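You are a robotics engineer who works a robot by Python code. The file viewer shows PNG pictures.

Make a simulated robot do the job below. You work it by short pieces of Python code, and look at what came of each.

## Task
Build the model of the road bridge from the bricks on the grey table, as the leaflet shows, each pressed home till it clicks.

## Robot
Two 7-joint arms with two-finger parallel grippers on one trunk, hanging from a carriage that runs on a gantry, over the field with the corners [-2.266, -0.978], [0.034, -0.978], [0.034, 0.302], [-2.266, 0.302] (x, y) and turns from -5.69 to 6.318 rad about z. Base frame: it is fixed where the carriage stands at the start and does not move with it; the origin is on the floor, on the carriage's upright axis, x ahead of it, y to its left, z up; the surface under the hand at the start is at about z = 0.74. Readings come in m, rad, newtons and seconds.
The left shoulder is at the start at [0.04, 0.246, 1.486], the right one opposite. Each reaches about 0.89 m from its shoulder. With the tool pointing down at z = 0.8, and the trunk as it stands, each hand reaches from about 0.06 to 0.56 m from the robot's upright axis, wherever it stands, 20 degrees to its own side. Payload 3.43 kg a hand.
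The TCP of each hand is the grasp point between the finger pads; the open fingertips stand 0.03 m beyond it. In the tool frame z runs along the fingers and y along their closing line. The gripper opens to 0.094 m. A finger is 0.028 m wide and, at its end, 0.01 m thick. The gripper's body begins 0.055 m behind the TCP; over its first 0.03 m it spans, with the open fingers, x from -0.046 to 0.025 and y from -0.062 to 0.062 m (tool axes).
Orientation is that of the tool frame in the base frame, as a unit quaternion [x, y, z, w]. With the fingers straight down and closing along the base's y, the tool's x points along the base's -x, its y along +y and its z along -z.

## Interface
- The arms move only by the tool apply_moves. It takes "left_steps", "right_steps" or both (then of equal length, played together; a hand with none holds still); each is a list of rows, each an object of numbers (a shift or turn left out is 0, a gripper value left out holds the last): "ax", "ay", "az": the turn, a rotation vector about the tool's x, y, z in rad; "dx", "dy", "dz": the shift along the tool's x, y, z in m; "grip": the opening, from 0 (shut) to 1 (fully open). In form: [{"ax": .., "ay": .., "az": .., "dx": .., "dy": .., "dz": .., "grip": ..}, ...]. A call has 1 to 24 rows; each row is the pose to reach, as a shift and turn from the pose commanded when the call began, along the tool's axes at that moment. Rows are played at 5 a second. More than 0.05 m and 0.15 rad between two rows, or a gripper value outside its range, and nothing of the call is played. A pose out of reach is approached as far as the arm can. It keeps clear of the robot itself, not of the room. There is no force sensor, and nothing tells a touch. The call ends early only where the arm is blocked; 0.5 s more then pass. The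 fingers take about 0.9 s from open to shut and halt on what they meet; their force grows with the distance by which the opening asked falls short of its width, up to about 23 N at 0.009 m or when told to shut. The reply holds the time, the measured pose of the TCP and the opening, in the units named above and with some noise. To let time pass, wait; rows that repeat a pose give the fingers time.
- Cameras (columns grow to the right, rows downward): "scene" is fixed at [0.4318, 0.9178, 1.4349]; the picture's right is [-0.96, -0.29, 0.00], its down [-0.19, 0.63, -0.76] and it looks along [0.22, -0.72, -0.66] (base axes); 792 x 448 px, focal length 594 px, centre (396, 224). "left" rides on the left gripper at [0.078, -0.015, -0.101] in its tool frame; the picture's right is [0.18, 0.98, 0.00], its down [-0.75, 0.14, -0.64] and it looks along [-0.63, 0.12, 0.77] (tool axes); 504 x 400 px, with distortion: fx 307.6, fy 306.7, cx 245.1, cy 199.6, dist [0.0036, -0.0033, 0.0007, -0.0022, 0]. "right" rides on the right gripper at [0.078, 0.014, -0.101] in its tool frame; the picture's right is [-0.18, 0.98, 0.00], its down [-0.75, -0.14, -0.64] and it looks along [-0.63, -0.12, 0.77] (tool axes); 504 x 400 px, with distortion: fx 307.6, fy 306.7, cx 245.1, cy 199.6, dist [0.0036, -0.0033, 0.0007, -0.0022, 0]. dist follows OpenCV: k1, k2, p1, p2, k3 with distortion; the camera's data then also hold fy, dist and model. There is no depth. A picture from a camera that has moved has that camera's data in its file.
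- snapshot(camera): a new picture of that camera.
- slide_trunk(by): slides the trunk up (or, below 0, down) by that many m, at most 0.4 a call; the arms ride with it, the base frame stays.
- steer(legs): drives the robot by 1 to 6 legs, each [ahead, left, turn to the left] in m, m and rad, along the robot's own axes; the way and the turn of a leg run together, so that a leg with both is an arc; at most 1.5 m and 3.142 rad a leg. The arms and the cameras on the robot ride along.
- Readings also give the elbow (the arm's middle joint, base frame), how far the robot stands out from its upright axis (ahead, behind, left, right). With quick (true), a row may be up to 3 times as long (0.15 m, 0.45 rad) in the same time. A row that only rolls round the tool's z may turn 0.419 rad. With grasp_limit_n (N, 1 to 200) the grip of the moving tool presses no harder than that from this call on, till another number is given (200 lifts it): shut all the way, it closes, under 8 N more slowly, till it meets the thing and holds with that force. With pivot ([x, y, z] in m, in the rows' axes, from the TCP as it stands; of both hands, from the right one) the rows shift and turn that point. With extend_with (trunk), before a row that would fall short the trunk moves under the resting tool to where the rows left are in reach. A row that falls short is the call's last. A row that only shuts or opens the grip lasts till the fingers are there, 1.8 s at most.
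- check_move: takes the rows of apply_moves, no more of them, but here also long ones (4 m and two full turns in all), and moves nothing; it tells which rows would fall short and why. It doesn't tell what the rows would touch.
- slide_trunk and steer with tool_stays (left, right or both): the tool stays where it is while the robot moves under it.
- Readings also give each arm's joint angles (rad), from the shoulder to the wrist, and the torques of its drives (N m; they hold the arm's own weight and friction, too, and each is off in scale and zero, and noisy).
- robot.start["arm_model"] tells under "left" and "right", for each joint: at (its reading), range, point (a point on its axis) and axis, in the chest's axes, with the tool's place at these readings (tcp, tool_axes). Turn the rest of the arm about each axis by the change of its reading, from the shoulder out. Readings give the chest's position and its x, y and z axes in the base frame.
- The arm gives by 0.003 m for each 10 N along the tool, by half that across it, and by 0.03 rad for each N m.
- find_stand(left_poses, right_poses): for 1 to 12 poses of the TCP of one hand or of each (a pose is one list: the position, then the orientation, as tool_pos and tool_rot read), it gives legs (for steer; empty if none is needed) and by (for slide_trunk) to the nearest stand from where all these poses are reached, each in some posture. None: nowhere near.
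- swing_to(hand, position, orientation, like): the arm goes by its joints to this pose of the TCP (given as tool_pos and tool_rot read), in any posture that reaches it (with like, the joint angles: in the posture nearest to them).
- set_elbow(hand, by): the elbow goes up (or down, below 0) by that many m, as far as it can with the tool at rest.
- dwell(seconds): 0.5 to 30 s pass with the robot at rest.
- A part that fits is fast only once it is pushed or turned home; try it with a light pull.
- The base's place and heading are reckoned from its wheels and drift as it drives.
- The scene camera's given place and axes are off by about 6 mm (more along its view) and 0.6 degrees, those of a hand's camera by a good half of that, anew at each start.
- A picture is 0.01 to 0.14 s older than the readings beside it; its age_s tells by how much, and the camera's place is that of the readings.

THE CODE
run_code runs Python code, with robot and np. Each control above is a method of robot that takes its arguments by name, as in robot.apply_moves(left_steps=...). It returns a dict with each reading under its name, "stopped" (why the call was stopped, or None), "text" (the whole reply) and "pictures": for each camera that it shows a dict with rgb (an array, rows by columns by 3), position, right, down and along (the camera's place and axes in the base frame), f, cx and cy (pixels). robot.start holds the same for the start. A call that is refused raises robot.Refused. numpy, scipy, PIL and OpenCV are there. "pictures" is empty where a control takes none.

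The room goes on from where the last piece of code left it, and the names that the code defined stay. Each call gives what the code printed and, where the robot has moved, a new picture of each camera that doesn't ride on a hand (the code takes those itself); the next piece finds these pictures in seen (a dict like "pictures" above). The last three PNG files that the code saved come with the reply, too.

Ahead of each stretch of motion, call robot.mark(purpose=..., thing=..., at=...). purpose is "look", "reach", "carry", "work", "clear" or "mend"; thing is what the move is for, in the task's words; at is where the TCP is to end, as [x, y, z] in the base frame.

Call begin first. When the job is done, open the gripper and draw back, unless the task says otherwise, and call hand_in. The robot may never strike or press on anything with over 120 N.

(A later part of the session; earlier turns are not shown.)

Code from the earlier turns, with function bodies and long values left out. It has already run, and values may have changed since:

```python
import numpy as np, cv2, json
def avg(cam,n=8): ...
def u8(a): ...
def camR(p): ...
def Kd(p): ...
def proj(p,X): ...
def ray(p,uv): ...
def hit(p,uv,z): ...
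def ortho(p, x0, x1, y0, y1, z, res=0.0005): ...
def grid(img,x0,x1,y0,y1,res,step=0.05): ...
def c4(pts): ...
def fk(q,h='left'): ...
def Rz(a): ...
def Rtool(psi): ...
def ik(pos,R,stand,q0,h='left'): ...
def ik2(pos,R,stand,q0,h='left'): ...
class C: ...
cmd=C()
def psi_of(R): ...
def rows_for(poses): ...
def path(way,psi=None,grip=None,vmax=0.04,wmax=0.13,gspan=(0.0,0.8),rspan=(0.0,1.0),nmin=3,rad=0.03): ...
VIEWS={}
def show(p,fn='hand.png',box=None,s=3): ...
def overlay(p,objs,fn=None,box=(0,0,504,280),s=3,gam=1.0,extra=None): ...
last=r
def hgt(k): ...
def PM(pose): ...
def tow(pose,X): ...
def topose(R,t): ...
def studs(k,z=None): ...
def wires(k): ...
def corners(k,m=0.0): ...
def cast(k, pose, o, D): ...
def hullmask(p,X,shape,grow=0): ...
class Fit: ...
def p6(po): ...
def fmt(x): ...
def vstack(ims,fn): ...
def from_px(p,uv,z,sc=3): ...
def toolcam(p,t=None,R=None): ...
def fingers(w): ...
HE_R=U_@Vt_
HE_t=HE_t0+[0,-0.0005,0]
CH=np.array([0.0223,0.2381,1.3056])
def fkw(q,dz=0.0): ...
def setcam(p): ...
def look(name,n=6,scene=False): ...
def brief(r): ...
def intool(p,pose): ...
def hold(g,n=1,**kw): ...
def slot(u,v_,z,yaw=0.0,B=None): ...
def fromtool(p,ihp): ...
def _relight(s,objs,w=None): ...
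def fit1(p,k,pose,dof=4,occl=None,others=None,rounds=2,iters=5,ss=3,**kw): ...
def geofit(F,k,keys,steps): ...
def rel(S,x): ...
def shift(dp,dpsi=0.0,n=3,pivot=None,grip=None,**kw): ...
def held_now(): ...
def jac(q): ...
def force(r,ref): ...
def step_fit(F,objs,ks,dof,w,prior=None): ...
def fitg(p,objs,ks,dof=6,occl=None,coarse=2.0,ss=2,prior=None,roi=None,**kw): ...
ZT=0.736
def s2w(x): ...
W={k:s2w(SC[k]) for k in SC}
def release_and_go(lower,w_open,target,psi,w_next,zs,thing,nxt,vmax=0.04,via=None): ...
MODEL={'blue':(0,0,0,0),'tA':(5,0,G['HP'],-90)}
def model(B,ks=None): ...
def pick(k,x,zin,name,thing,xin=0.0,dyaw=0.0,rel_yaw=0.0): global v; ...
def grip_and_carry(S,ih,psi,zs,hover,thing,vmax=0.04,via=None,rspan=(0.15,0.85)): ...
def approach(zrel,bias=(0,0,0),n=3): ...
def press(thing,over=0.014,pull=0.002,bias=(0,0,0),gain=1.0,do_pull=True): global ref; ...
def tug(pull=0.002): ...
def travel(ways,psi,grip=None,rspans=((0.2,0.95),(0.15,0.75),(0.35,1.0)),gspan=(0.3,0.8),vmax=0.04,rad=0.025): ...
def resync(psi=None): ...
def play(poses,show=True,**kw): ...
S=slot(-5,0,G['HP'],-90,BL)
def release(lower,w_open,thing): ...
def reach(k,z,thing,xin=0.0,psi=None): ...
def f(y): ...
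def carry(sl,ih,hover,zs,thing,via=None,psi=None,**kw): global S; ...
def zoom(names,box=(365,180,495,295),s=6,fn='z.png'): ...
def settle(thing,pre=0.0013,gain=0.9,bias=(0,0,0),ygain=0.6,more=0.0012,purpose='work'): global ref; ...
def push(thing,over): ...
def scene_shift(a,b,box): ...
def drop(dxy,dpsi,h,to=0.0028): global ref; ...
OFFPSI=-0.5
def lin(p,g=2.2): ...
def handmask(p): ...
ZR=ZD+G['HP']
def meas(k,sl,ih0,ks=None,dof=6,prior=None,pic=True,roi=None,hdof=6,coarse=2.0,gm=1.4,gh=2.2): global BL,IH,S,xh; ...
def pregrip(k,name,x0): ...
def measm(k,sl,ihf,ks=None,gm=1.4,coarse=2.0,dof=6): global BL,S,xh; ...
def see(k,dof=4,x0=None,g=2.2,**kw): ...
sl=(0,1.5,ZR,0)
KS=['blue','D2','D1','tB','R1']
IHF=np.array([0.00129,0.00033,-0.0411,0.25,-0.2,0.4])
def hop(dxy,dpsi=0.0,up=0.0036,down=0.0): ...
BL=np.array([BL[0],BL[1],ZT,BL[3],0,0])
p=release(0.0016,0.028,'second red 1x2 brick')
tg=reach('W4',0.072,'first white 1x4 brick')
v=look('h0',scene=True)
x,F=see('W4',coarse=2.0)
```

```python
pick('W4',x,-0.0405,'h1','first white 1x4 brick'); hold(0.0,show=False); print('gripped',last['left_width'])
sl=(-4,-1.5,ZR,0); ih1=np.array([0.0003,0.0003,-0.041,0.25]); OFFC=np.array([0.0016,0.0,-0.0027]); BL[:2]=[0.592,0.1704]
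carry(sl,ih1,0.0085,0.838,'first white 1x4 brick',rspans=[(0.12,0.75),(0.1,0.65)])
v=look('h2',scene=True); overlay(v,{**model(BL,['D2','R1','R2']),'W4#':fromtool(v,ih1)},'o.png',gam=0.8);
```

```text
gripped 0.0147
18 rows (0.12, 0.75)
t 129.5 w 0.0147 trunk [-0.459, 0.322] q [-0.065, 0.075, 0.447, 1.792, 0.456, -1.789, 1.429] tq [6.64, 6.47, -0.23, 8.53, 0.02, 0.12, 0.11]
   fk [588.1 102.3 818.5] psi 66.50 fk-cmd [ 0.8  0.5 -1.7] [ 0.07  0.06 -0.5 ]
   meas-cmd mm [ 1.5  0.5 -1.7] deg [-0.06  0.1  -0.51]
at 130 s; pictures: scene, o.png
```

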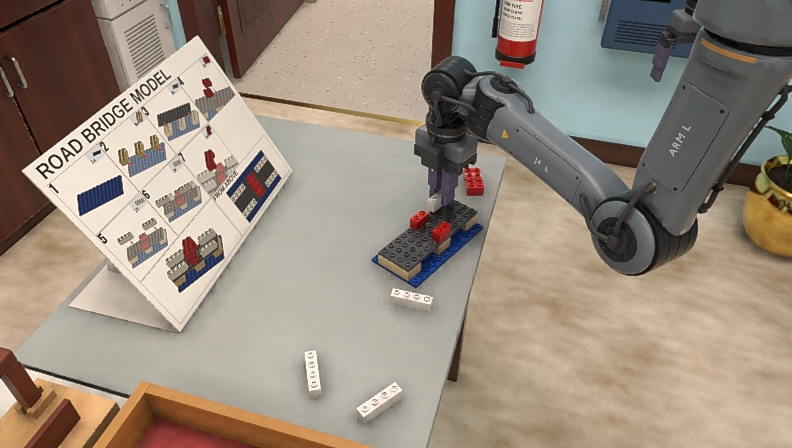

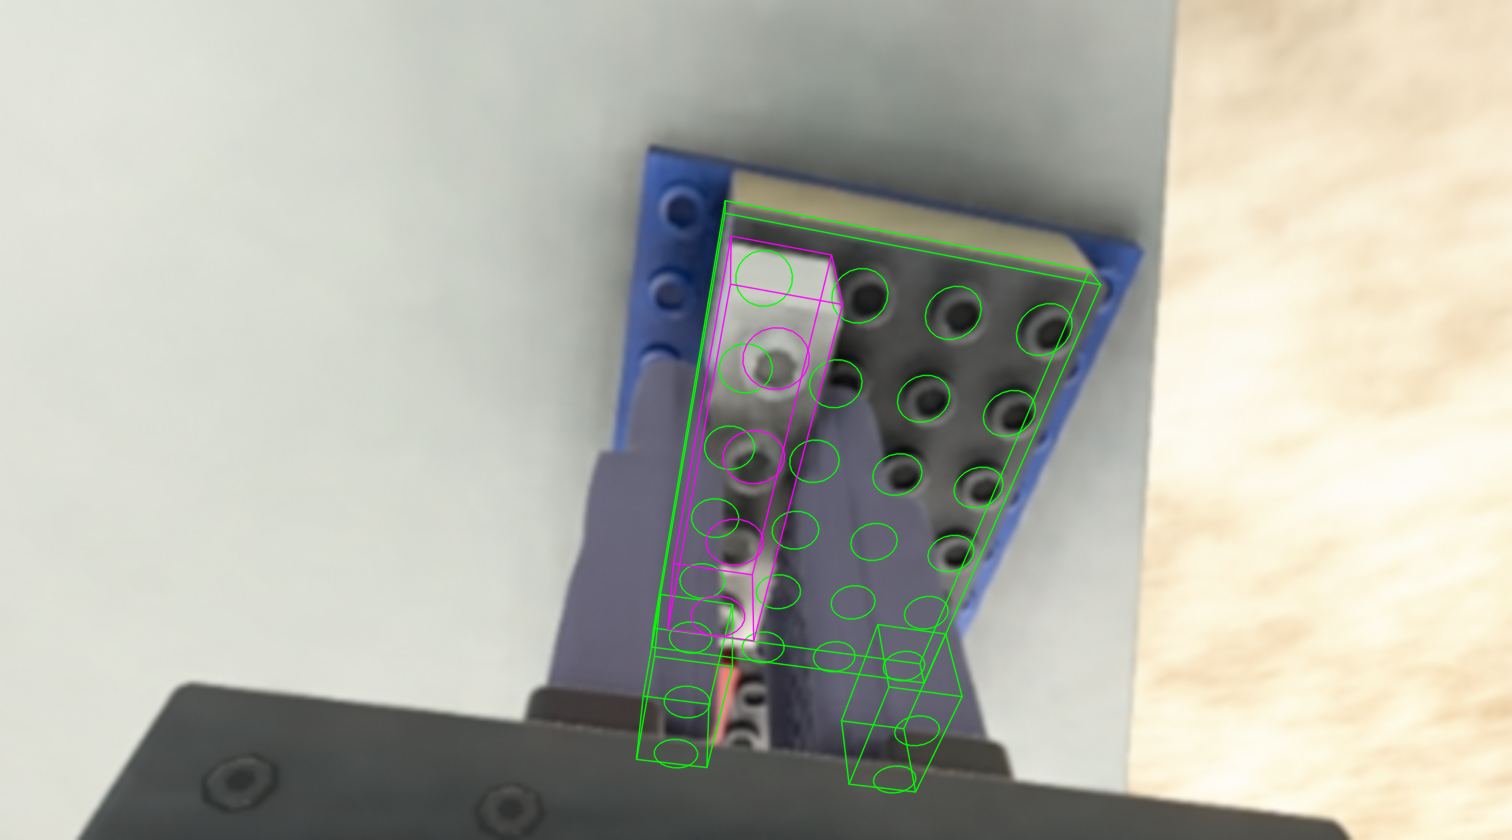

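```python
ih1=pregrip('W4','h1',x); KS=['blue','D2','D1','tC','R1','R2']
meas('W4',sl,[ih1[0],0.0002,ih1[2],0.2,-0.25,0.2],ks=KS,hdof=4,coarse=2.5,gh=1.6);
```

```text
before closing [808.42 33.34 736.95 mm | 5.91 0.00 0.00] in hand [0.75 -0.40 -39.13 mm | -0.35 -0.25 0.16] rms 9.5
plate [590.85 170.94 735.52 mm | 66.57 -0.52 0.01] rms 3.5 mx 0.03
held in hand [0.92 0.19 -39.31 mm | 0.34 -0.25 0.20] sd [0.02 0.06 0.11 mm | 0.05 0.00 0.00] rms 7.8 mx 0.02
slot in hand [0.34 0.82 -50.41 mm | 0.07 -0.28 0.52]
held rel. slot [0.48 -0.68 11.10 mm | 0.27 0.03 -0.32]
at 130 s; pictures: fit.png
```

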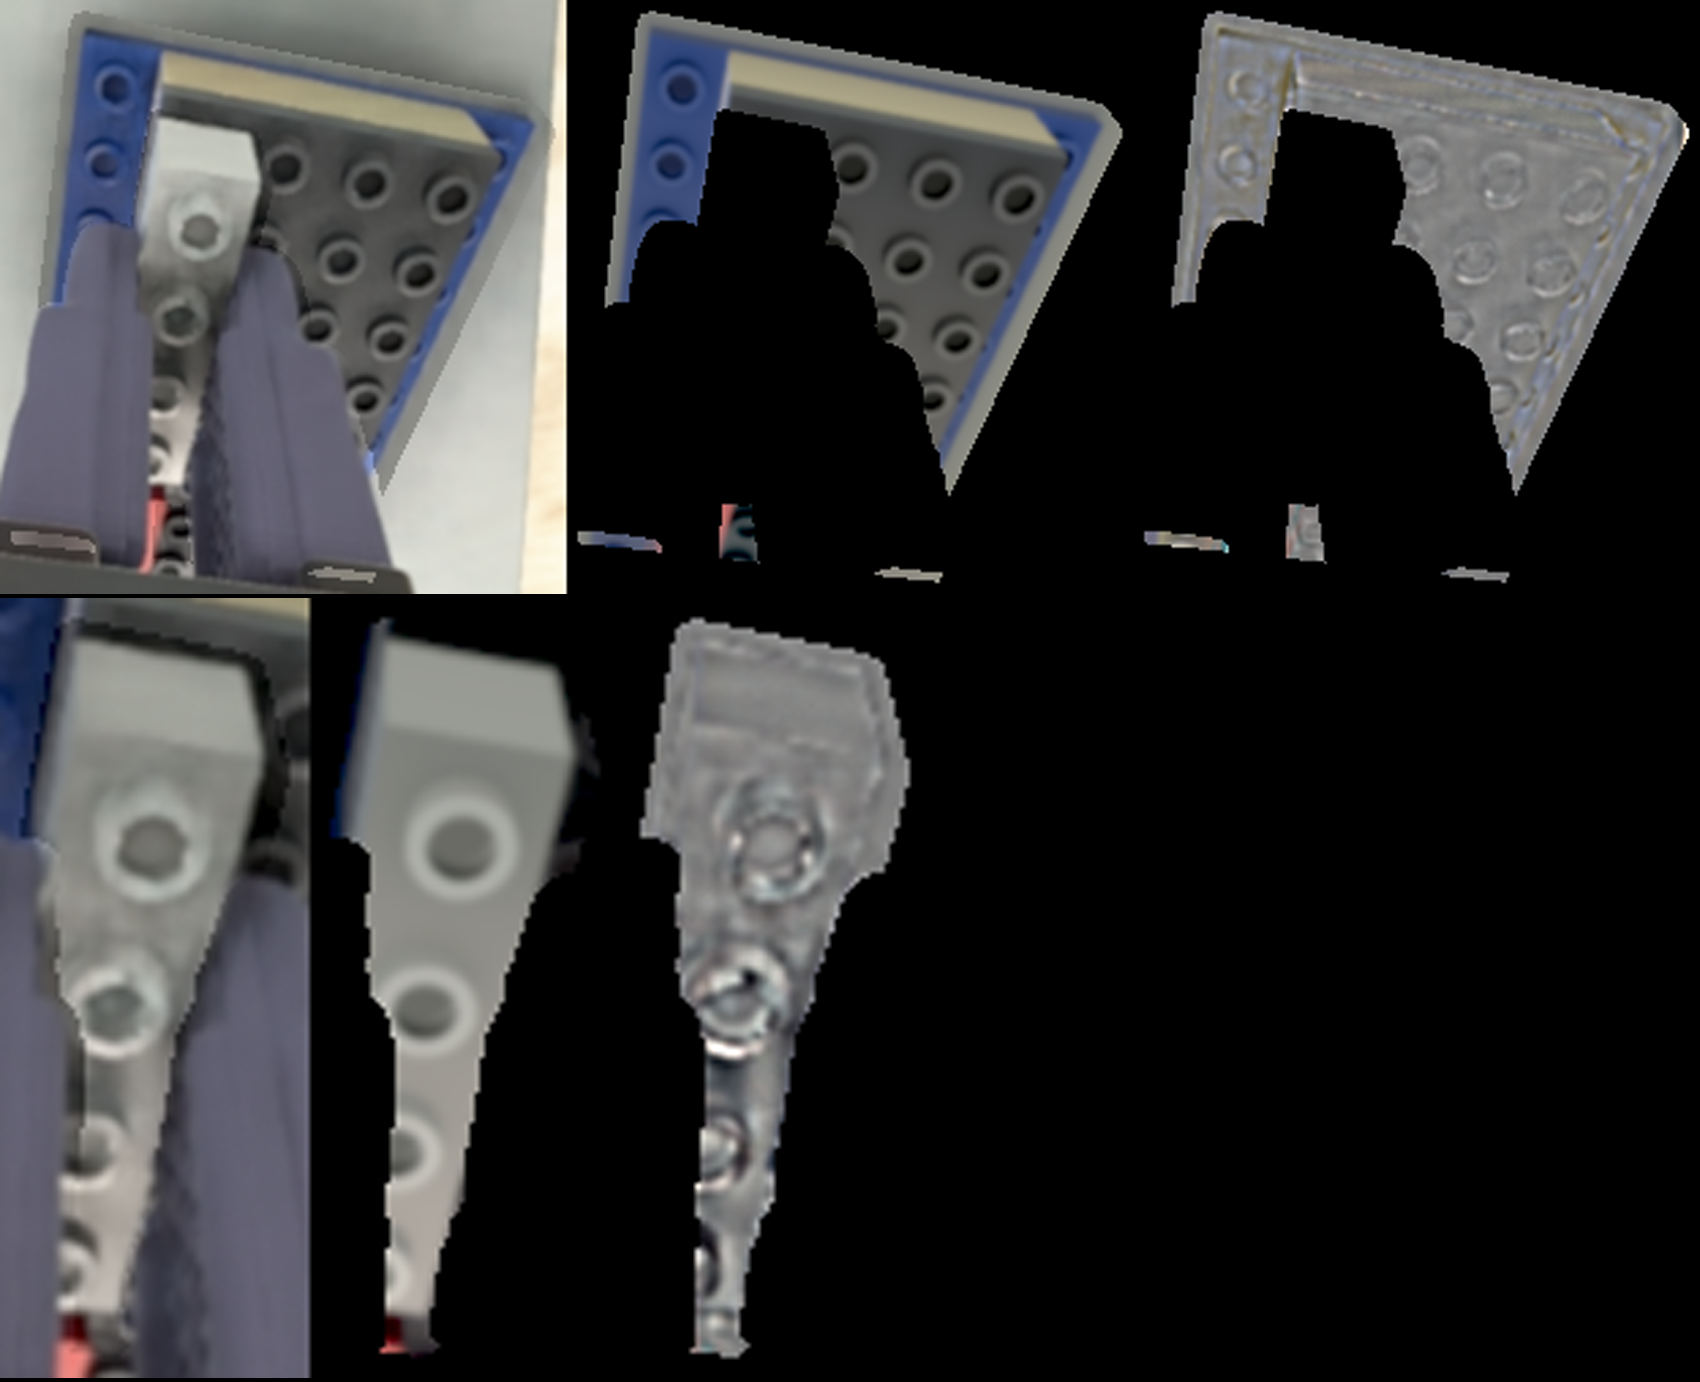

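```python
IHF=np.array([0.00088,0.00027,-0.0394,0.28,-0.25,0.3]); xh=fromtool(v,IHF); print(fmt(rel(S,xh))); approach(0.0058,n=3); v=look('h3',4)
```

```text
[0.44 -0.60 11.01 mm | 0.21 0.03 -0.22]
t 130.5 w 0.0147 trunk [-0.459, 0.322] q [-0.065, 0.068, 0.449, 1.78, 0.457, -1.772, 1.424] tq [7.58, 6.77, -0.08, 8.5, -0.05, 0.06, 0.02]
   fk [587.5 102.3 812.9] psi 66.47 fk-cmd [ 0.9  0.8 -2.1] [ 0.08 -0.   -0.32]
   meas-cmd mm [ 2.2 -0.3 -1.9] deg [-0.06  0.1  -0.3 ]
at 131 s; pictures: scene
```

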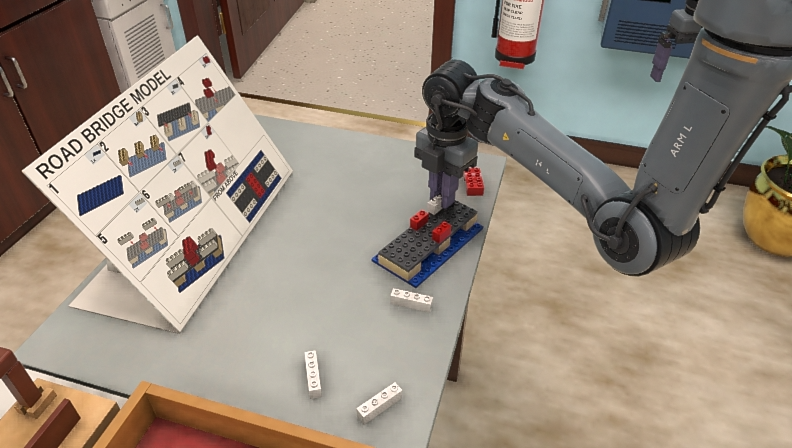

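```python
measm('W4',sl,IHF,KS);
```

```text
plate [590.93 171.33 735.47 mm | 66.57 -0.52 -0.06] rms 3.6 mx 0.02
slot in hand [0.85 0.42 -44.81 mm | 0.10 -0.29 0.53]
held rel. slot [-0.02 -0.18 5.41 mm | 0.18 0.04 -0.23]
at 131 s; pictures: none, as the robot has not moved
```

```python
robot.mark(purpose='work',thing='first white 1x4 brick',at=[float(c) for c in S[:3]+[0,0,0.0394]])
drop([0,0.00005],-0.05,0.0055,to=0.0022); v=look('h4',4)
```

```text
t 131.3 w 0.0147 trunk [-0.459, 0.322] q [-0.063, 0.065, 0.45, 1.775, 0.456, -1.766, 1.421] tq [6.57, 6.2, 0.65, 7.14, 0.0, 0.32, 0.06]
   fk [587.4 101.5 811.1] psi 66.34 fk-cmd [ 0.9 -0.1 -0.6] [ 0.02 -0.01 -0.4 ]
   meas-cmd mm [ 2.2  0.4 -0.3] deg [-0.06  0.1  -0.41]
force [ 1.4  0.3 -4.2]
at 131 s; pictures: scene
```

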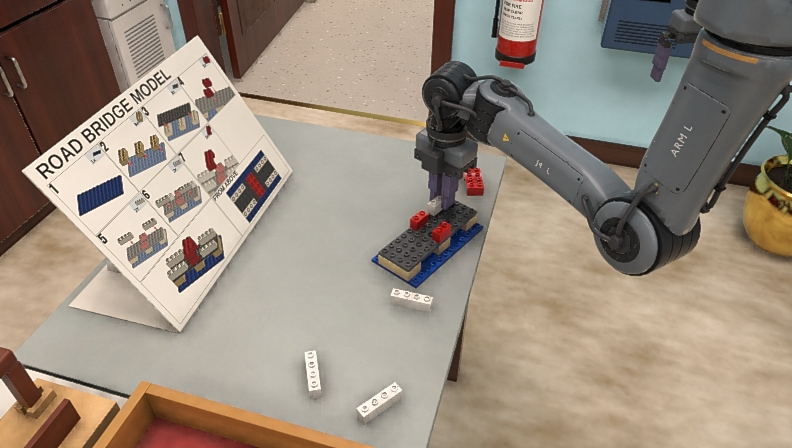

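```python
measm('W4',sl,IHF,KS);
```

```text
plate [591.04 170.41 735.61 mm | 66.54 -0.61 -0.08] rms 3.8 mx 0.03
slot in hand [0.92 0.31 -42.81 mm | 0.20 -0.31 0.55]
held rel. slot [-0.08 -0.06 3.41 mm | 0.08 0.06 -0.25]
at 131 s; pictures: none, as the robot has not moved
```

```python
push('first white 1x4 brick',0.009); vp=look('h5p',2); tug(0.0016); v=look('h5',4,scene=True)
```

```text
t 132.6 w 0.0149 trunk [-0.459, 0.322] q [-0.061, 0.061, 0.452, 1.763, 0.459, -1.756, 1.417] tq [3.79, 3.04, -0.86, 1.83, -0.14, 1.41, 0.01]
   fk [587.2 101.7 806.7] psi 66.46 fk-cmd [0.6 0.1 6.3] [ 0.08  0.11 -0.28]
   meas-cmd mm [ 1.9 -1.1  6.4] deg [ 0.03  0.16 -0.25]
force [  5.   -4.8 -22.5]
t 133.7 w 0.0147 trunk [-0.459, 0.322] q [-0.063, 0.058, 0.452, 1.77, 0.459, -1.756, 1.415] tq [8.01, 7.3, 0.54, 9.21, -0.1, -0.13, 0.04]
   fk [586.2 101.1 807.9] psi 66.33 fk-cmd [-0.4 -0.4 -3.2] [-0.14  0.01 -0.41]
   meas-cmd mm [ 0.9 -0.3 -3.9] deg [-0.13  0.19 -0.41]
force [-0.2  1.1  2.6]
at 134 s; pictures: scene
```

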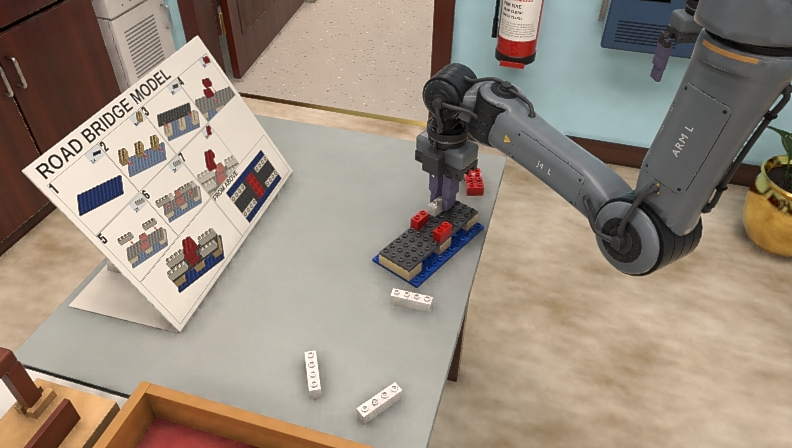

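```python
v=VIEWS['h5p']; measm('W4',sl,IHF,KS); v=VIEWS['h5']; BL[2]+=0.001; meas('W4',sl,IHF,KS,hdof=4,pic=False,gh=1.6);
```

```text
plate [590.42 170.79 735.22 mm | 66.67 -0.50 0.05] rms 3.7 mx 0.02
slot in hand [1.01 0.40 -38.92 mm | 0.21 -0.29 0.51]
held rel. slot [-0.12 -0.13 -0.48 mm | 0.07 0.04 -0.21]
plate [589.74 169.99 736.38 mm | 66.54 -0.73 -0.04] rms 4.5 mx 0.02
held in hand [0.94 0.18 -38.44 mm | 0.29 -0.25 0.30] sd [0.02 0.06 0.11 mm | 0.05 0.00 0.00] rms 7.5 mx 0.01
slot in hand [1.03 0.36 -38.69 mm | 0.22 -0.29 0.51]
held rel. slot [-0.10 -0.19 0.25 mm | 0.07 0.04 -0.21]
at 134 s; pictures: none, as the robot has not moved
```

```python
MODEL['W4']=sl; BL=np.array([BL[0],BL[1],ZT,BL[3],0,0])
p=release(0.0016,0.028,'first white 1x4 brick')
robot.mark(purpose='clear',thing='first white 1x4 brick',at=[float(c) for c in p+OFFC+[0,0,0.045]])
last=robot.slide_trunk(by=0.045); cmd.p=cmd.p+[0,0,0.045]; print(last['chest position'],last['trunk travel left (down, up)'])
CH[2]+=0.045
def setcam(p):
    p['P'],p['R']=fkw(p['q']); assert abs(p['chest'][2]-CH[2])<0.003
    p['raw_position']=p['position'].copy(); p['raw_R']=camR(p)
    p['position']=p['P']+p['R']@HE_t; p['right'],p['down'],p['along']=HE_R@p['R'].T; return p
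brief(last)
OFFC=np.array([0.003,-0.001,-0.0025]); W['W2'][3]+=180
tg=reach('W2',0.072,'second white 1x4 brick'); p=cmd.p.copy()
travel([[[0.64,0.30,0.848],tg]],W['W2'][3]-OFFPSI,0.034/0.094,rspans=[(0.1,0.95)],rad=0.05)
v=look('i0',scene=True); overlay(v,{k:W[k] for k in['W2','W3']},'o.png');
```

```text
opened 0.0284
[0.0235, 0.2388, 1.3484] [-0.504, 0.277]
t 135.8 w 0.0284 trunk [-0.504, 0.277] q [-0.061, 0.061, 0.452, 1.768, 0.464, -1.759, 1.412] tq [6.96, 7.25, -0.15, 8.08, 0.02, -0.03, 0.08]
   fk [587.2 101.4 853.5] psi 66.43 fk-cmd [ 0.6 -0.2 -1. ] [-0.11  0.08 -0.3 ]
14 rows (0.1, 0.95)
t 139.2 w 0.0337 trunk [-0.504, 0.277] q [0.012, 0.209, 1.464, 1.374, 0.599, -1.585, 1.168] tq [0.9, 15.12, -1.26, 8.24, -0.01, 0.05, 0.09]
   fk [677.2 482.1 809.3] psi 118.88 fk-cmd [ 4.2 -0.  -1.2] [ 0.13 -0.   -0.52]
   meas-cmd mm [ 5.1 -1.5 -2.3] deg [ 0.1  -0.06 -0.58]
at 139 s; pictures: scene, o.png
```

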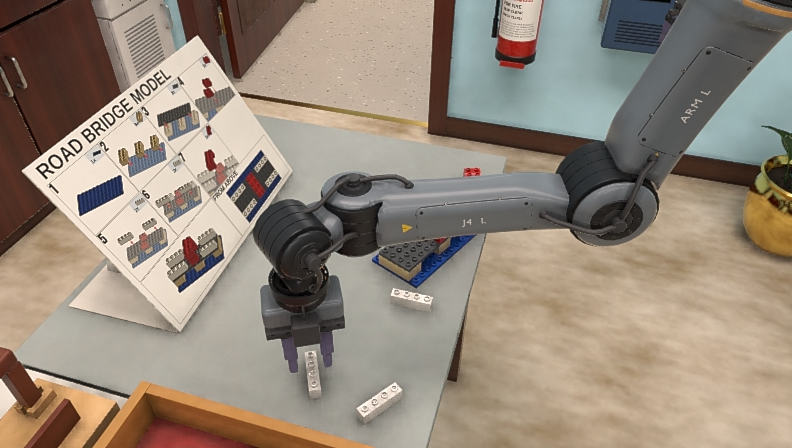

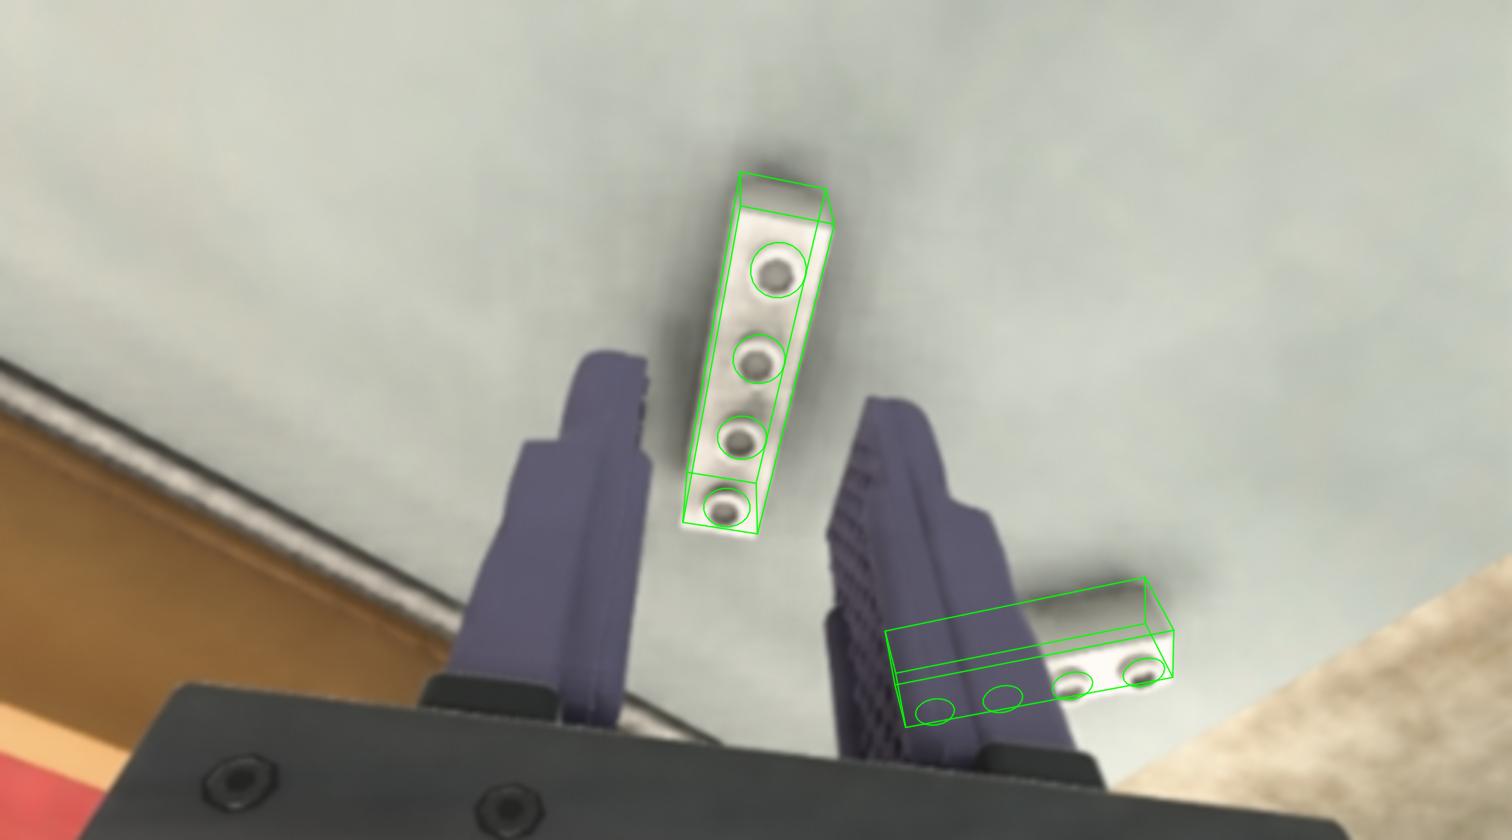

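```python
x,F=see('W2',coarse=2.5); vstack([F.pic(4,gam=0.6)],'fit.png')
```

```text
W2 [676.14 481.82 737.41 mm | 118.78 0.00 0.00] sd [0.03 0.04 0.10 mm | 0.03 0.00 0.00] rms 8.8 mx 0.03 in hand [0.11 1.15 -71.87 mm | -0.10 0.06 0.11]
at 139 s; pictures: fit.png
```

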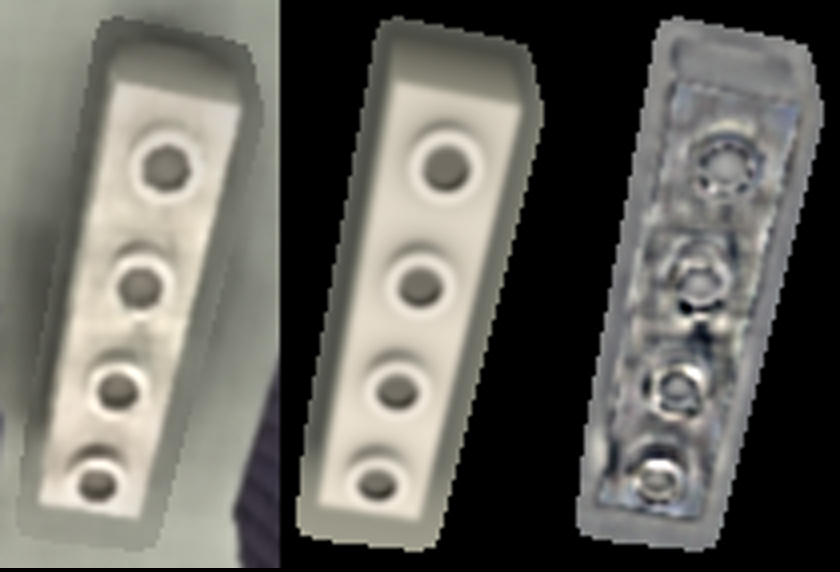

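```python
pick('W2',x,-0.041,'i1','second white 1x4 brick'); hold(0.0,show=False); print('gripped',last['left_width'])
CH[2]-=0.001
sl=(4,-1.5,ZR,0); ih1=np.array([0.0003,0.0003,-0.041,0.25]); OFFC=np.array([0.0022,0.0,-0.0028]); BL[:2]=[0.5918,0.1702]; BL[3]=66.6
carry(sl,ih1,0.009,0.834,'second white 1x4 brick',rspans=[(0.12,0.75),(0.1,0.65)])
v=look('i2',scene=True); overlay(v,{**model(BL,['D1','R1','R2']),'W2#':fromtool(v,ih1)},'o.png',gam=0.8);
```

```text
gripped 0.0147
15 rows (0.12, 0.75)
t 144.4 w 0.0147 trunk [-0.504, 0.277] q [-0.037, 0.014, 0.824, 1.669, 0.445, -1.662, 1.051] tq [5.95, 8.58, -0.17, 8.9, -0.06, 0.13, 0.08]
   fk [639.1 218.  820.2] psi 66.43 fk-cmd [ 1.9 -1.  -0.6] [-0.16 -0.01 -0.42]
   meas-cmd mm [ 2.2 -1.  -0.8] deg [-0.03 -0.16 -0.52]
at 144 s; pictures: scene, o.png
```

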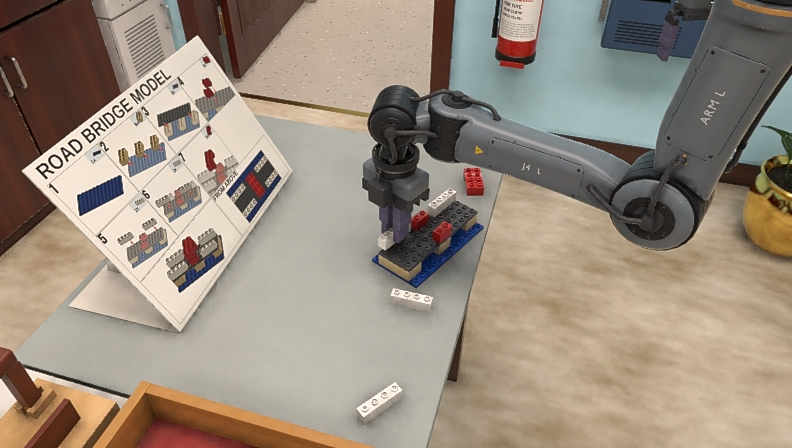

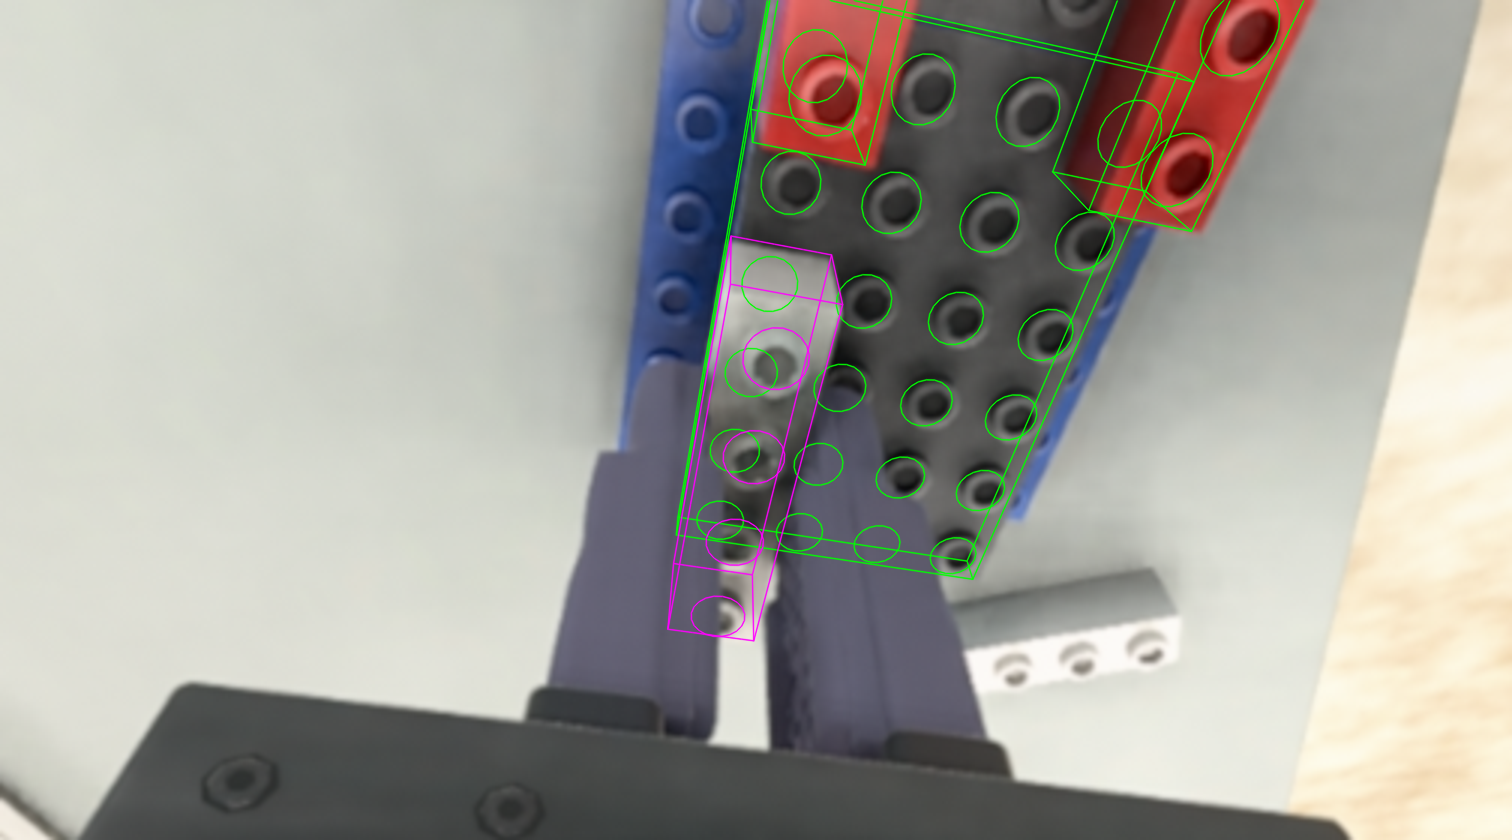

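```python
ih1=pregrip('W2','i1',x); KS=['blue','D1','D2','tB','R1','R2']
meas('W2',sl,[ih1[0],0.0002,ih1[2],0.2,-0.25,0.2],ks=KS,hdof=4,coarse=2.5,gh=1.6);
```

```text
before closing [676.57 481.19 737.64 mm | 118.56 0.00 0.00] in hand [1.19 -0.34 -40.63 mm | -0.11 0.08 0.06] rms 9.6
plate [590.72 170.40 736.91 mm | 66.71 -0.37 0.03] rms 3.5 mx 0.01
held in hand [0.65 0.16 -39.75 mm | 0.41 -0.25 0.20] sd [0.03 0.09 0.16 mm | 0.08 0.00 0.00] rms 8.8 mx 0.03
slot in hand [1.50 1.76 -51.63 mm | 0.28 -0.05 0.21]
held rel. slot [-0.90 -1.61 11.88 mm | 0.13 -0.20 -0.01]
at 144 s; pictures: fit.png
```

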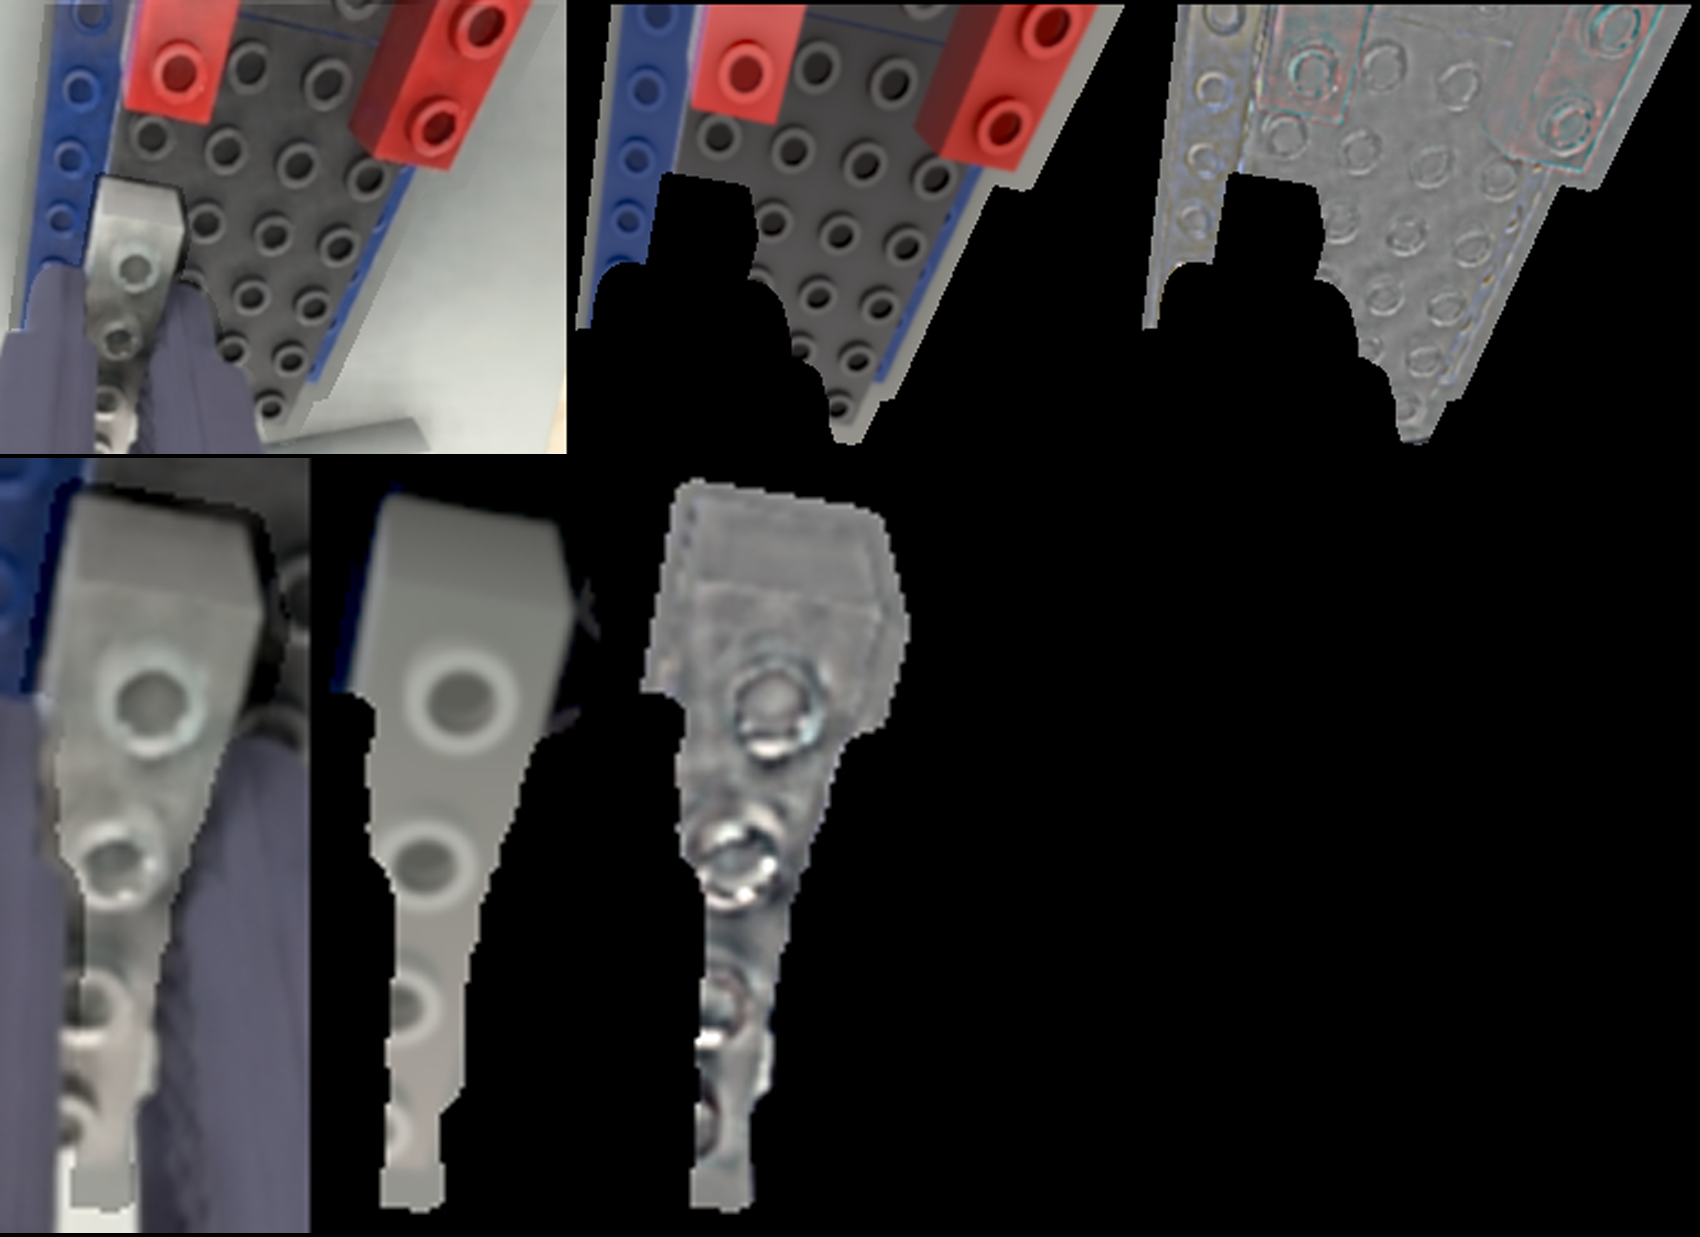

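```python
IHF=np.array([0.00095,0.00033,-0.0403,0.25,-0.25,0.3]); xh=fromtool(v,IHF); print(fmt(rel(S,xh))); approach(0.0058,(0,-0.0001,0),n=3); v=look('i3',4)
```

```text
[-0.60 -1.44 11.33 mm | -0.03 -0.20 0.09]
t 145.3 w 0.0147 trunk [-0.504, 0.277] q [-0.035, 0.005, 0.836, 1.662, 0.442, -1.646, 1.04] tq [5.41, 8.73, -0.5, 8.74, -0.04, 0.05, 0.03]
   fk [638.2 220.4 815.5] psi 66.35 fk-cmd [1.9 0.3 0.3] [-0.22 -0.14 -0.53]
   meas-cmd mm [ 2.8 -0.5 -1.1] deg [-0.13 -0.22 -0.55]
at 145 s; pictures: scene
```

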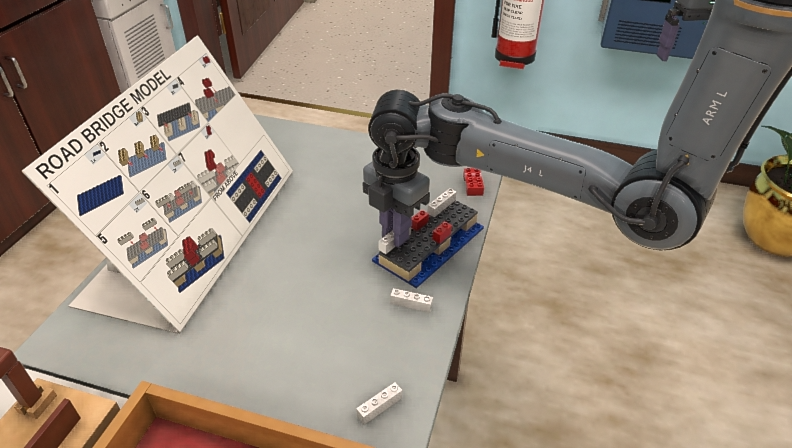

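```python
measm('W2',sl,IHF,KS);
```

```text
plate [591.34 170.16 737.39 mm | 66.63 -0.37 -0.07] rms 4.0 mx 0.02
slot in hand [-0.39 -0.66 -46.42 mm | 0.28 0.00 0.17]
held rel. slot [1.33 0.98 6.12 mm | -0.03 -0.25 0.13]
at 145 s; pictures: none, as the robot has not moved
```

```python
robot.mark(purpose='work',thing='second white 1x4 brick',at=[float(c) for c in S[:3]+[0,0,0.0403]])
drop([-0.0008,-0.00055],0.0,0.006,to=0.0023); v=look('i4',4)
```

```text
t 146.1 w 0.0147 trunk [-0.504, 0.277] q [-0.031, 0.005, 0.831, 1.651, 0.443, -1.637, 1.044] tq [5.06, 7.76, -0.91, 8.11, 0.05, -0.08, 0.12]
   fk [638.2 217.6 812.5] psi 66.37 fk-cmd [ 1.8 -1.5  0.9] [-0.17 -0.14 -0.51]
   meas-cmd mm [ 2.6 -0.4  1.3] deg [ 0.03 -0.25 -0.55]
force [-0.9 -0.5 -1.5]
at 146 s; pictures: scene
```

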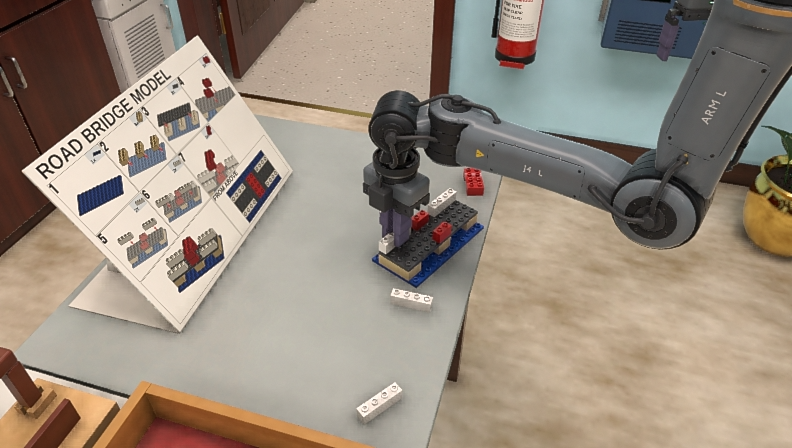

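```python
measm('W2',sl,IHF,KS);
```

```text
plate [590.90 168.91 737.08 mm | 66.57 -0.44 -0.02] rms 3.7 mx 0.01
slot in hand [0.82 0.28 -43.76 mm | 0.20 0.01 0.30]
held rel. slot [0.11 0.05 3.47 mm | 0.05 -0.26 0.00]
at 146 s; pictures: none, as the robot has not moved
```

```python
push('second white 1x4 brick',0.009); vp=look('i5p',2); tug(0.0018); v=look('i5',4,scene=True)
```

```text
t 147.0 w 0.0148 trunk [-0.504, 0.277] q [-0.024, 0.003, 0.841, 1.635, 0.442, -1.627, 1.035] tq [2.54, 5.9, -0.24, 1.97, -0.18, 1.44, 0.03]
   fk [638.6 218.8 807.8] psi 66.40 fk-cmd [ 2.2 -0.3  7.6] [-0.22  0.09 -0.48]
   meas-cmd mm [ 3.8 -0.8  8.7] deg [-0.19 -0.13 -0.55]
force [  9.1  -0.9 -23.6]
t 148.0 w 0.0147 trunk [-0.504, 0.277] q [-0.03, 0.003, 0.833, 1.644, 0.445, -1.628, 1.04] tq [5.46, 9.58, -0.43, 8.37, -0.01, -0.02, 0.06]
   fk [638.  218.3 809.6] psi 66.39 fk-cmd [ 1.6 -0.8 -1.5] [-0.09 -0.2  -0.49]
   meas-cmd mm [ 1.  -2.1 -3.2] deg [ 0.03 -0.25 -0.55]
force [ 1.9  0.2 -1.3]
at 148 s; pictures: scene
```

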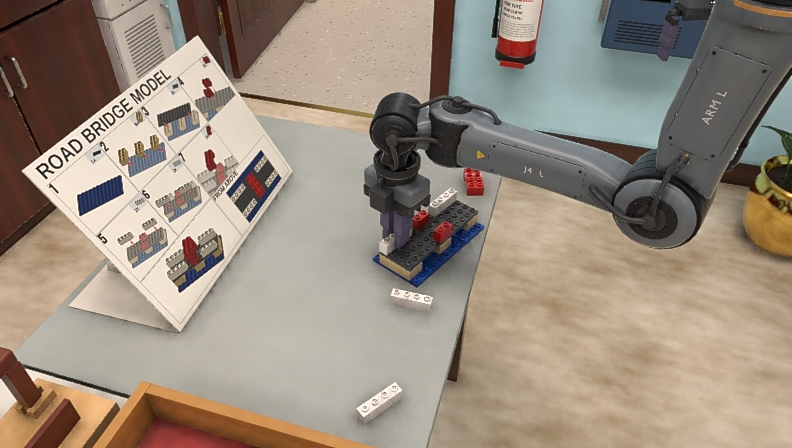

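```python
v=VIEWS['i5p']; measm('W2',sl,IHF,KS); v=VIEWS['i5']; BL[2]+=0.001; meas('W2',sl,IHF,KS,hdof=4,pic=False,gh=1.6);
```

```text
plate [591.03 170.17 736.19 mm | 66.59 -0.37 0.05] rms 3.7 mx 0.02
slot in hand [0.83 0.37 -40.01 mm | 0.20 -0.10 0.12]
held rel. slot [0.12 -0.04 -0.29 mm | 0.05 -0.15 0.18]
plate [590.82 169.86 737.60 mm | 66.57 -0.19 -0.22] rms 4.1 mx 0.01
held in hand [0.31 0.00 -39.03 mm | 0.22 -0.25 0.30] sd [0.03 0.10 0.18 mm | 0.08 0.00 0.00] rms 9.9 mx 0.01
slot in hand [0.84 0.33 -40.00 mm | 0.18 -0.07 0.08]
held rel. slot [-0.53 -0.33 0.97 mm | 0.04 -0.18 0.22]
at 148 s; pictures: none, as the robot has not moved
```

```python
MODEL['W2']=sl; BL=np.array([BL[0],BL[1],ZT,BL[3],0,0])
p=release(0.0018,0.028,'second white 1x4 brick')
OFFC=np.array([0.0035,-0.0005,-0.0018])
tg=reach('W3',0.073,'third white 1x4 brick')
travel([[[p[0],p[1],0.845],[0.61,0.34,0.835],tg]],W['W3'][3]-OFFPSI,0.034/0.094,rspans=[(0.3,1.0)],rad=0.02)
v=look('j0',scene=True); overlay(v,{k:W[k] for k in['W3']},'o.png');
```

```text
opened 0.0275
11 rows (0.3, 1.0)
t 151.9 w 0.0337 trunk [-0.504, 0.277] q [-0.003, -0.073, 1.669, 1.695, 0.169, -1.627, 0.288] tq [-1.86, 9.85, -0.11, 8.34, -0.08, 0.1, 0.07]
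   fk [576.2 494.3 807.1] psi 55.41 fk-cmd [ 4.2 -2.5 -3.7] [-0.06  0.19 -0.75]
   meas-cmd mm [ 4.6 -2.4 -1.9] deg [-0.11  0.2  -0.62]
at 152 s; pictures: scene, o.png
```

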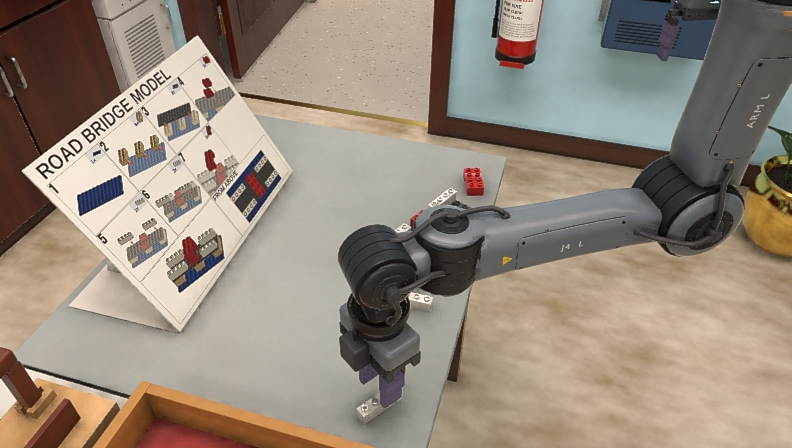

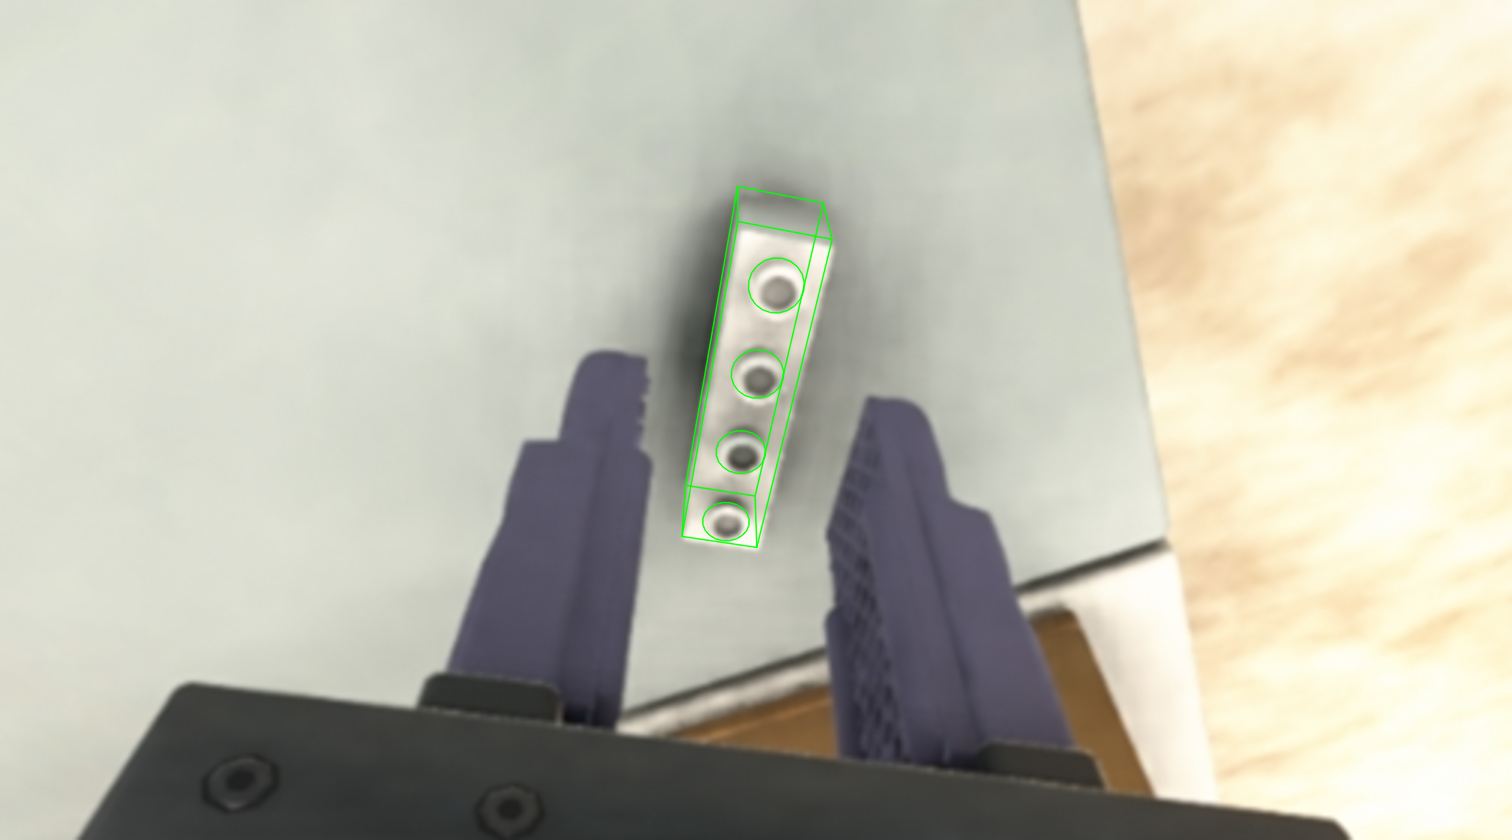

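```python
x,F=see('W3',coarse=2.5); vstack([F.pic(4,gam=0.6)],'fit.png')
```

```text
W3 [575.72 497.88 735.41 mm | 55.47 0.00 0.00] sd [0.02 0.05 0.10 mm | 0.03 0.00 0.00] rms 9.6 mx 0.02 in hand [2.87 2.21 -71.71 mm | 0.06 -0.12 -0.16]
at 152 s; pictures: fit.png
```

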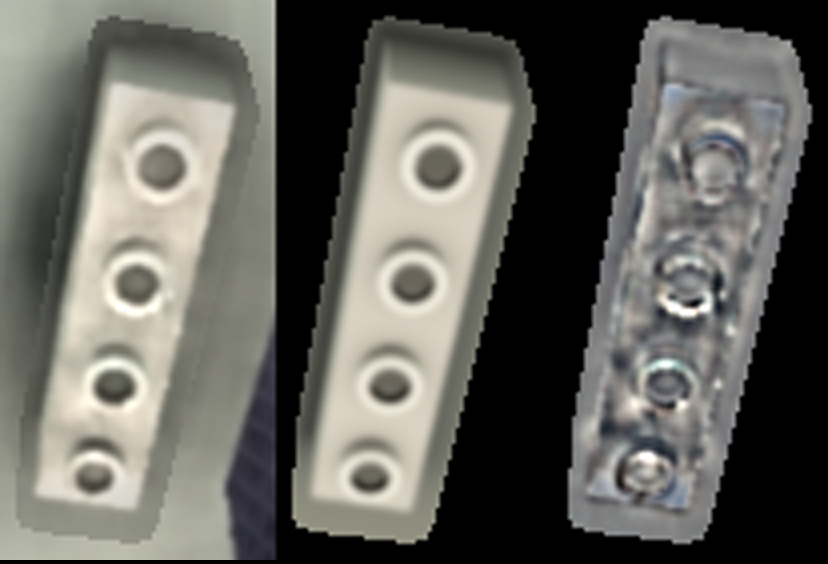

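```python
pick('W3',x,-0.041,'j1','third white 1x4 brick'); hold(0.0,show=False); print('gripped',last['left_width'])
sl=(4,1.5,ZR,0); ih1=np.array([0.0005,0.0003,-0.0405,0.25]); OFFC=np.array([0.0022,-0.0003,-0.0015]); BL[:2]=[0.591,0.170]; BL[3]=66.6
carry(sl,ih1,0.009,0.836,'third white 1x4 brick',rspans=[(0.12,0.75),(0.1,0.65)])
v=look('j2',scene=True); overlay(v,{**model(BL,['D1','R1','R2','W2']),'W3#':fromtool(v,ih1)},'o.png',gam=0.8);
```

```text
gripped 0.0147
11 rows (0.12, 0.75)
t 156.8 w 0.0147 trunk [-0.504, 0.277] q [-0.119, -0.108, 0.869, 1.803, 0.328, -1.649, 1.11] tq [3.42, 7.51, -0.64, 8.32, -0.03, 0.04, 0.07]
   fk [594.8 236.7 815.7] psi 66.03 fk-cmd [ 2.5 -1.3 -3.3] [-0.19  0.1  -0.82]
   meas-cmd mm [ 2.9 -0.6 -2.3] deg [-0.03  0.25 -0.77]
at 157 s; pictures: scene, o.png
```

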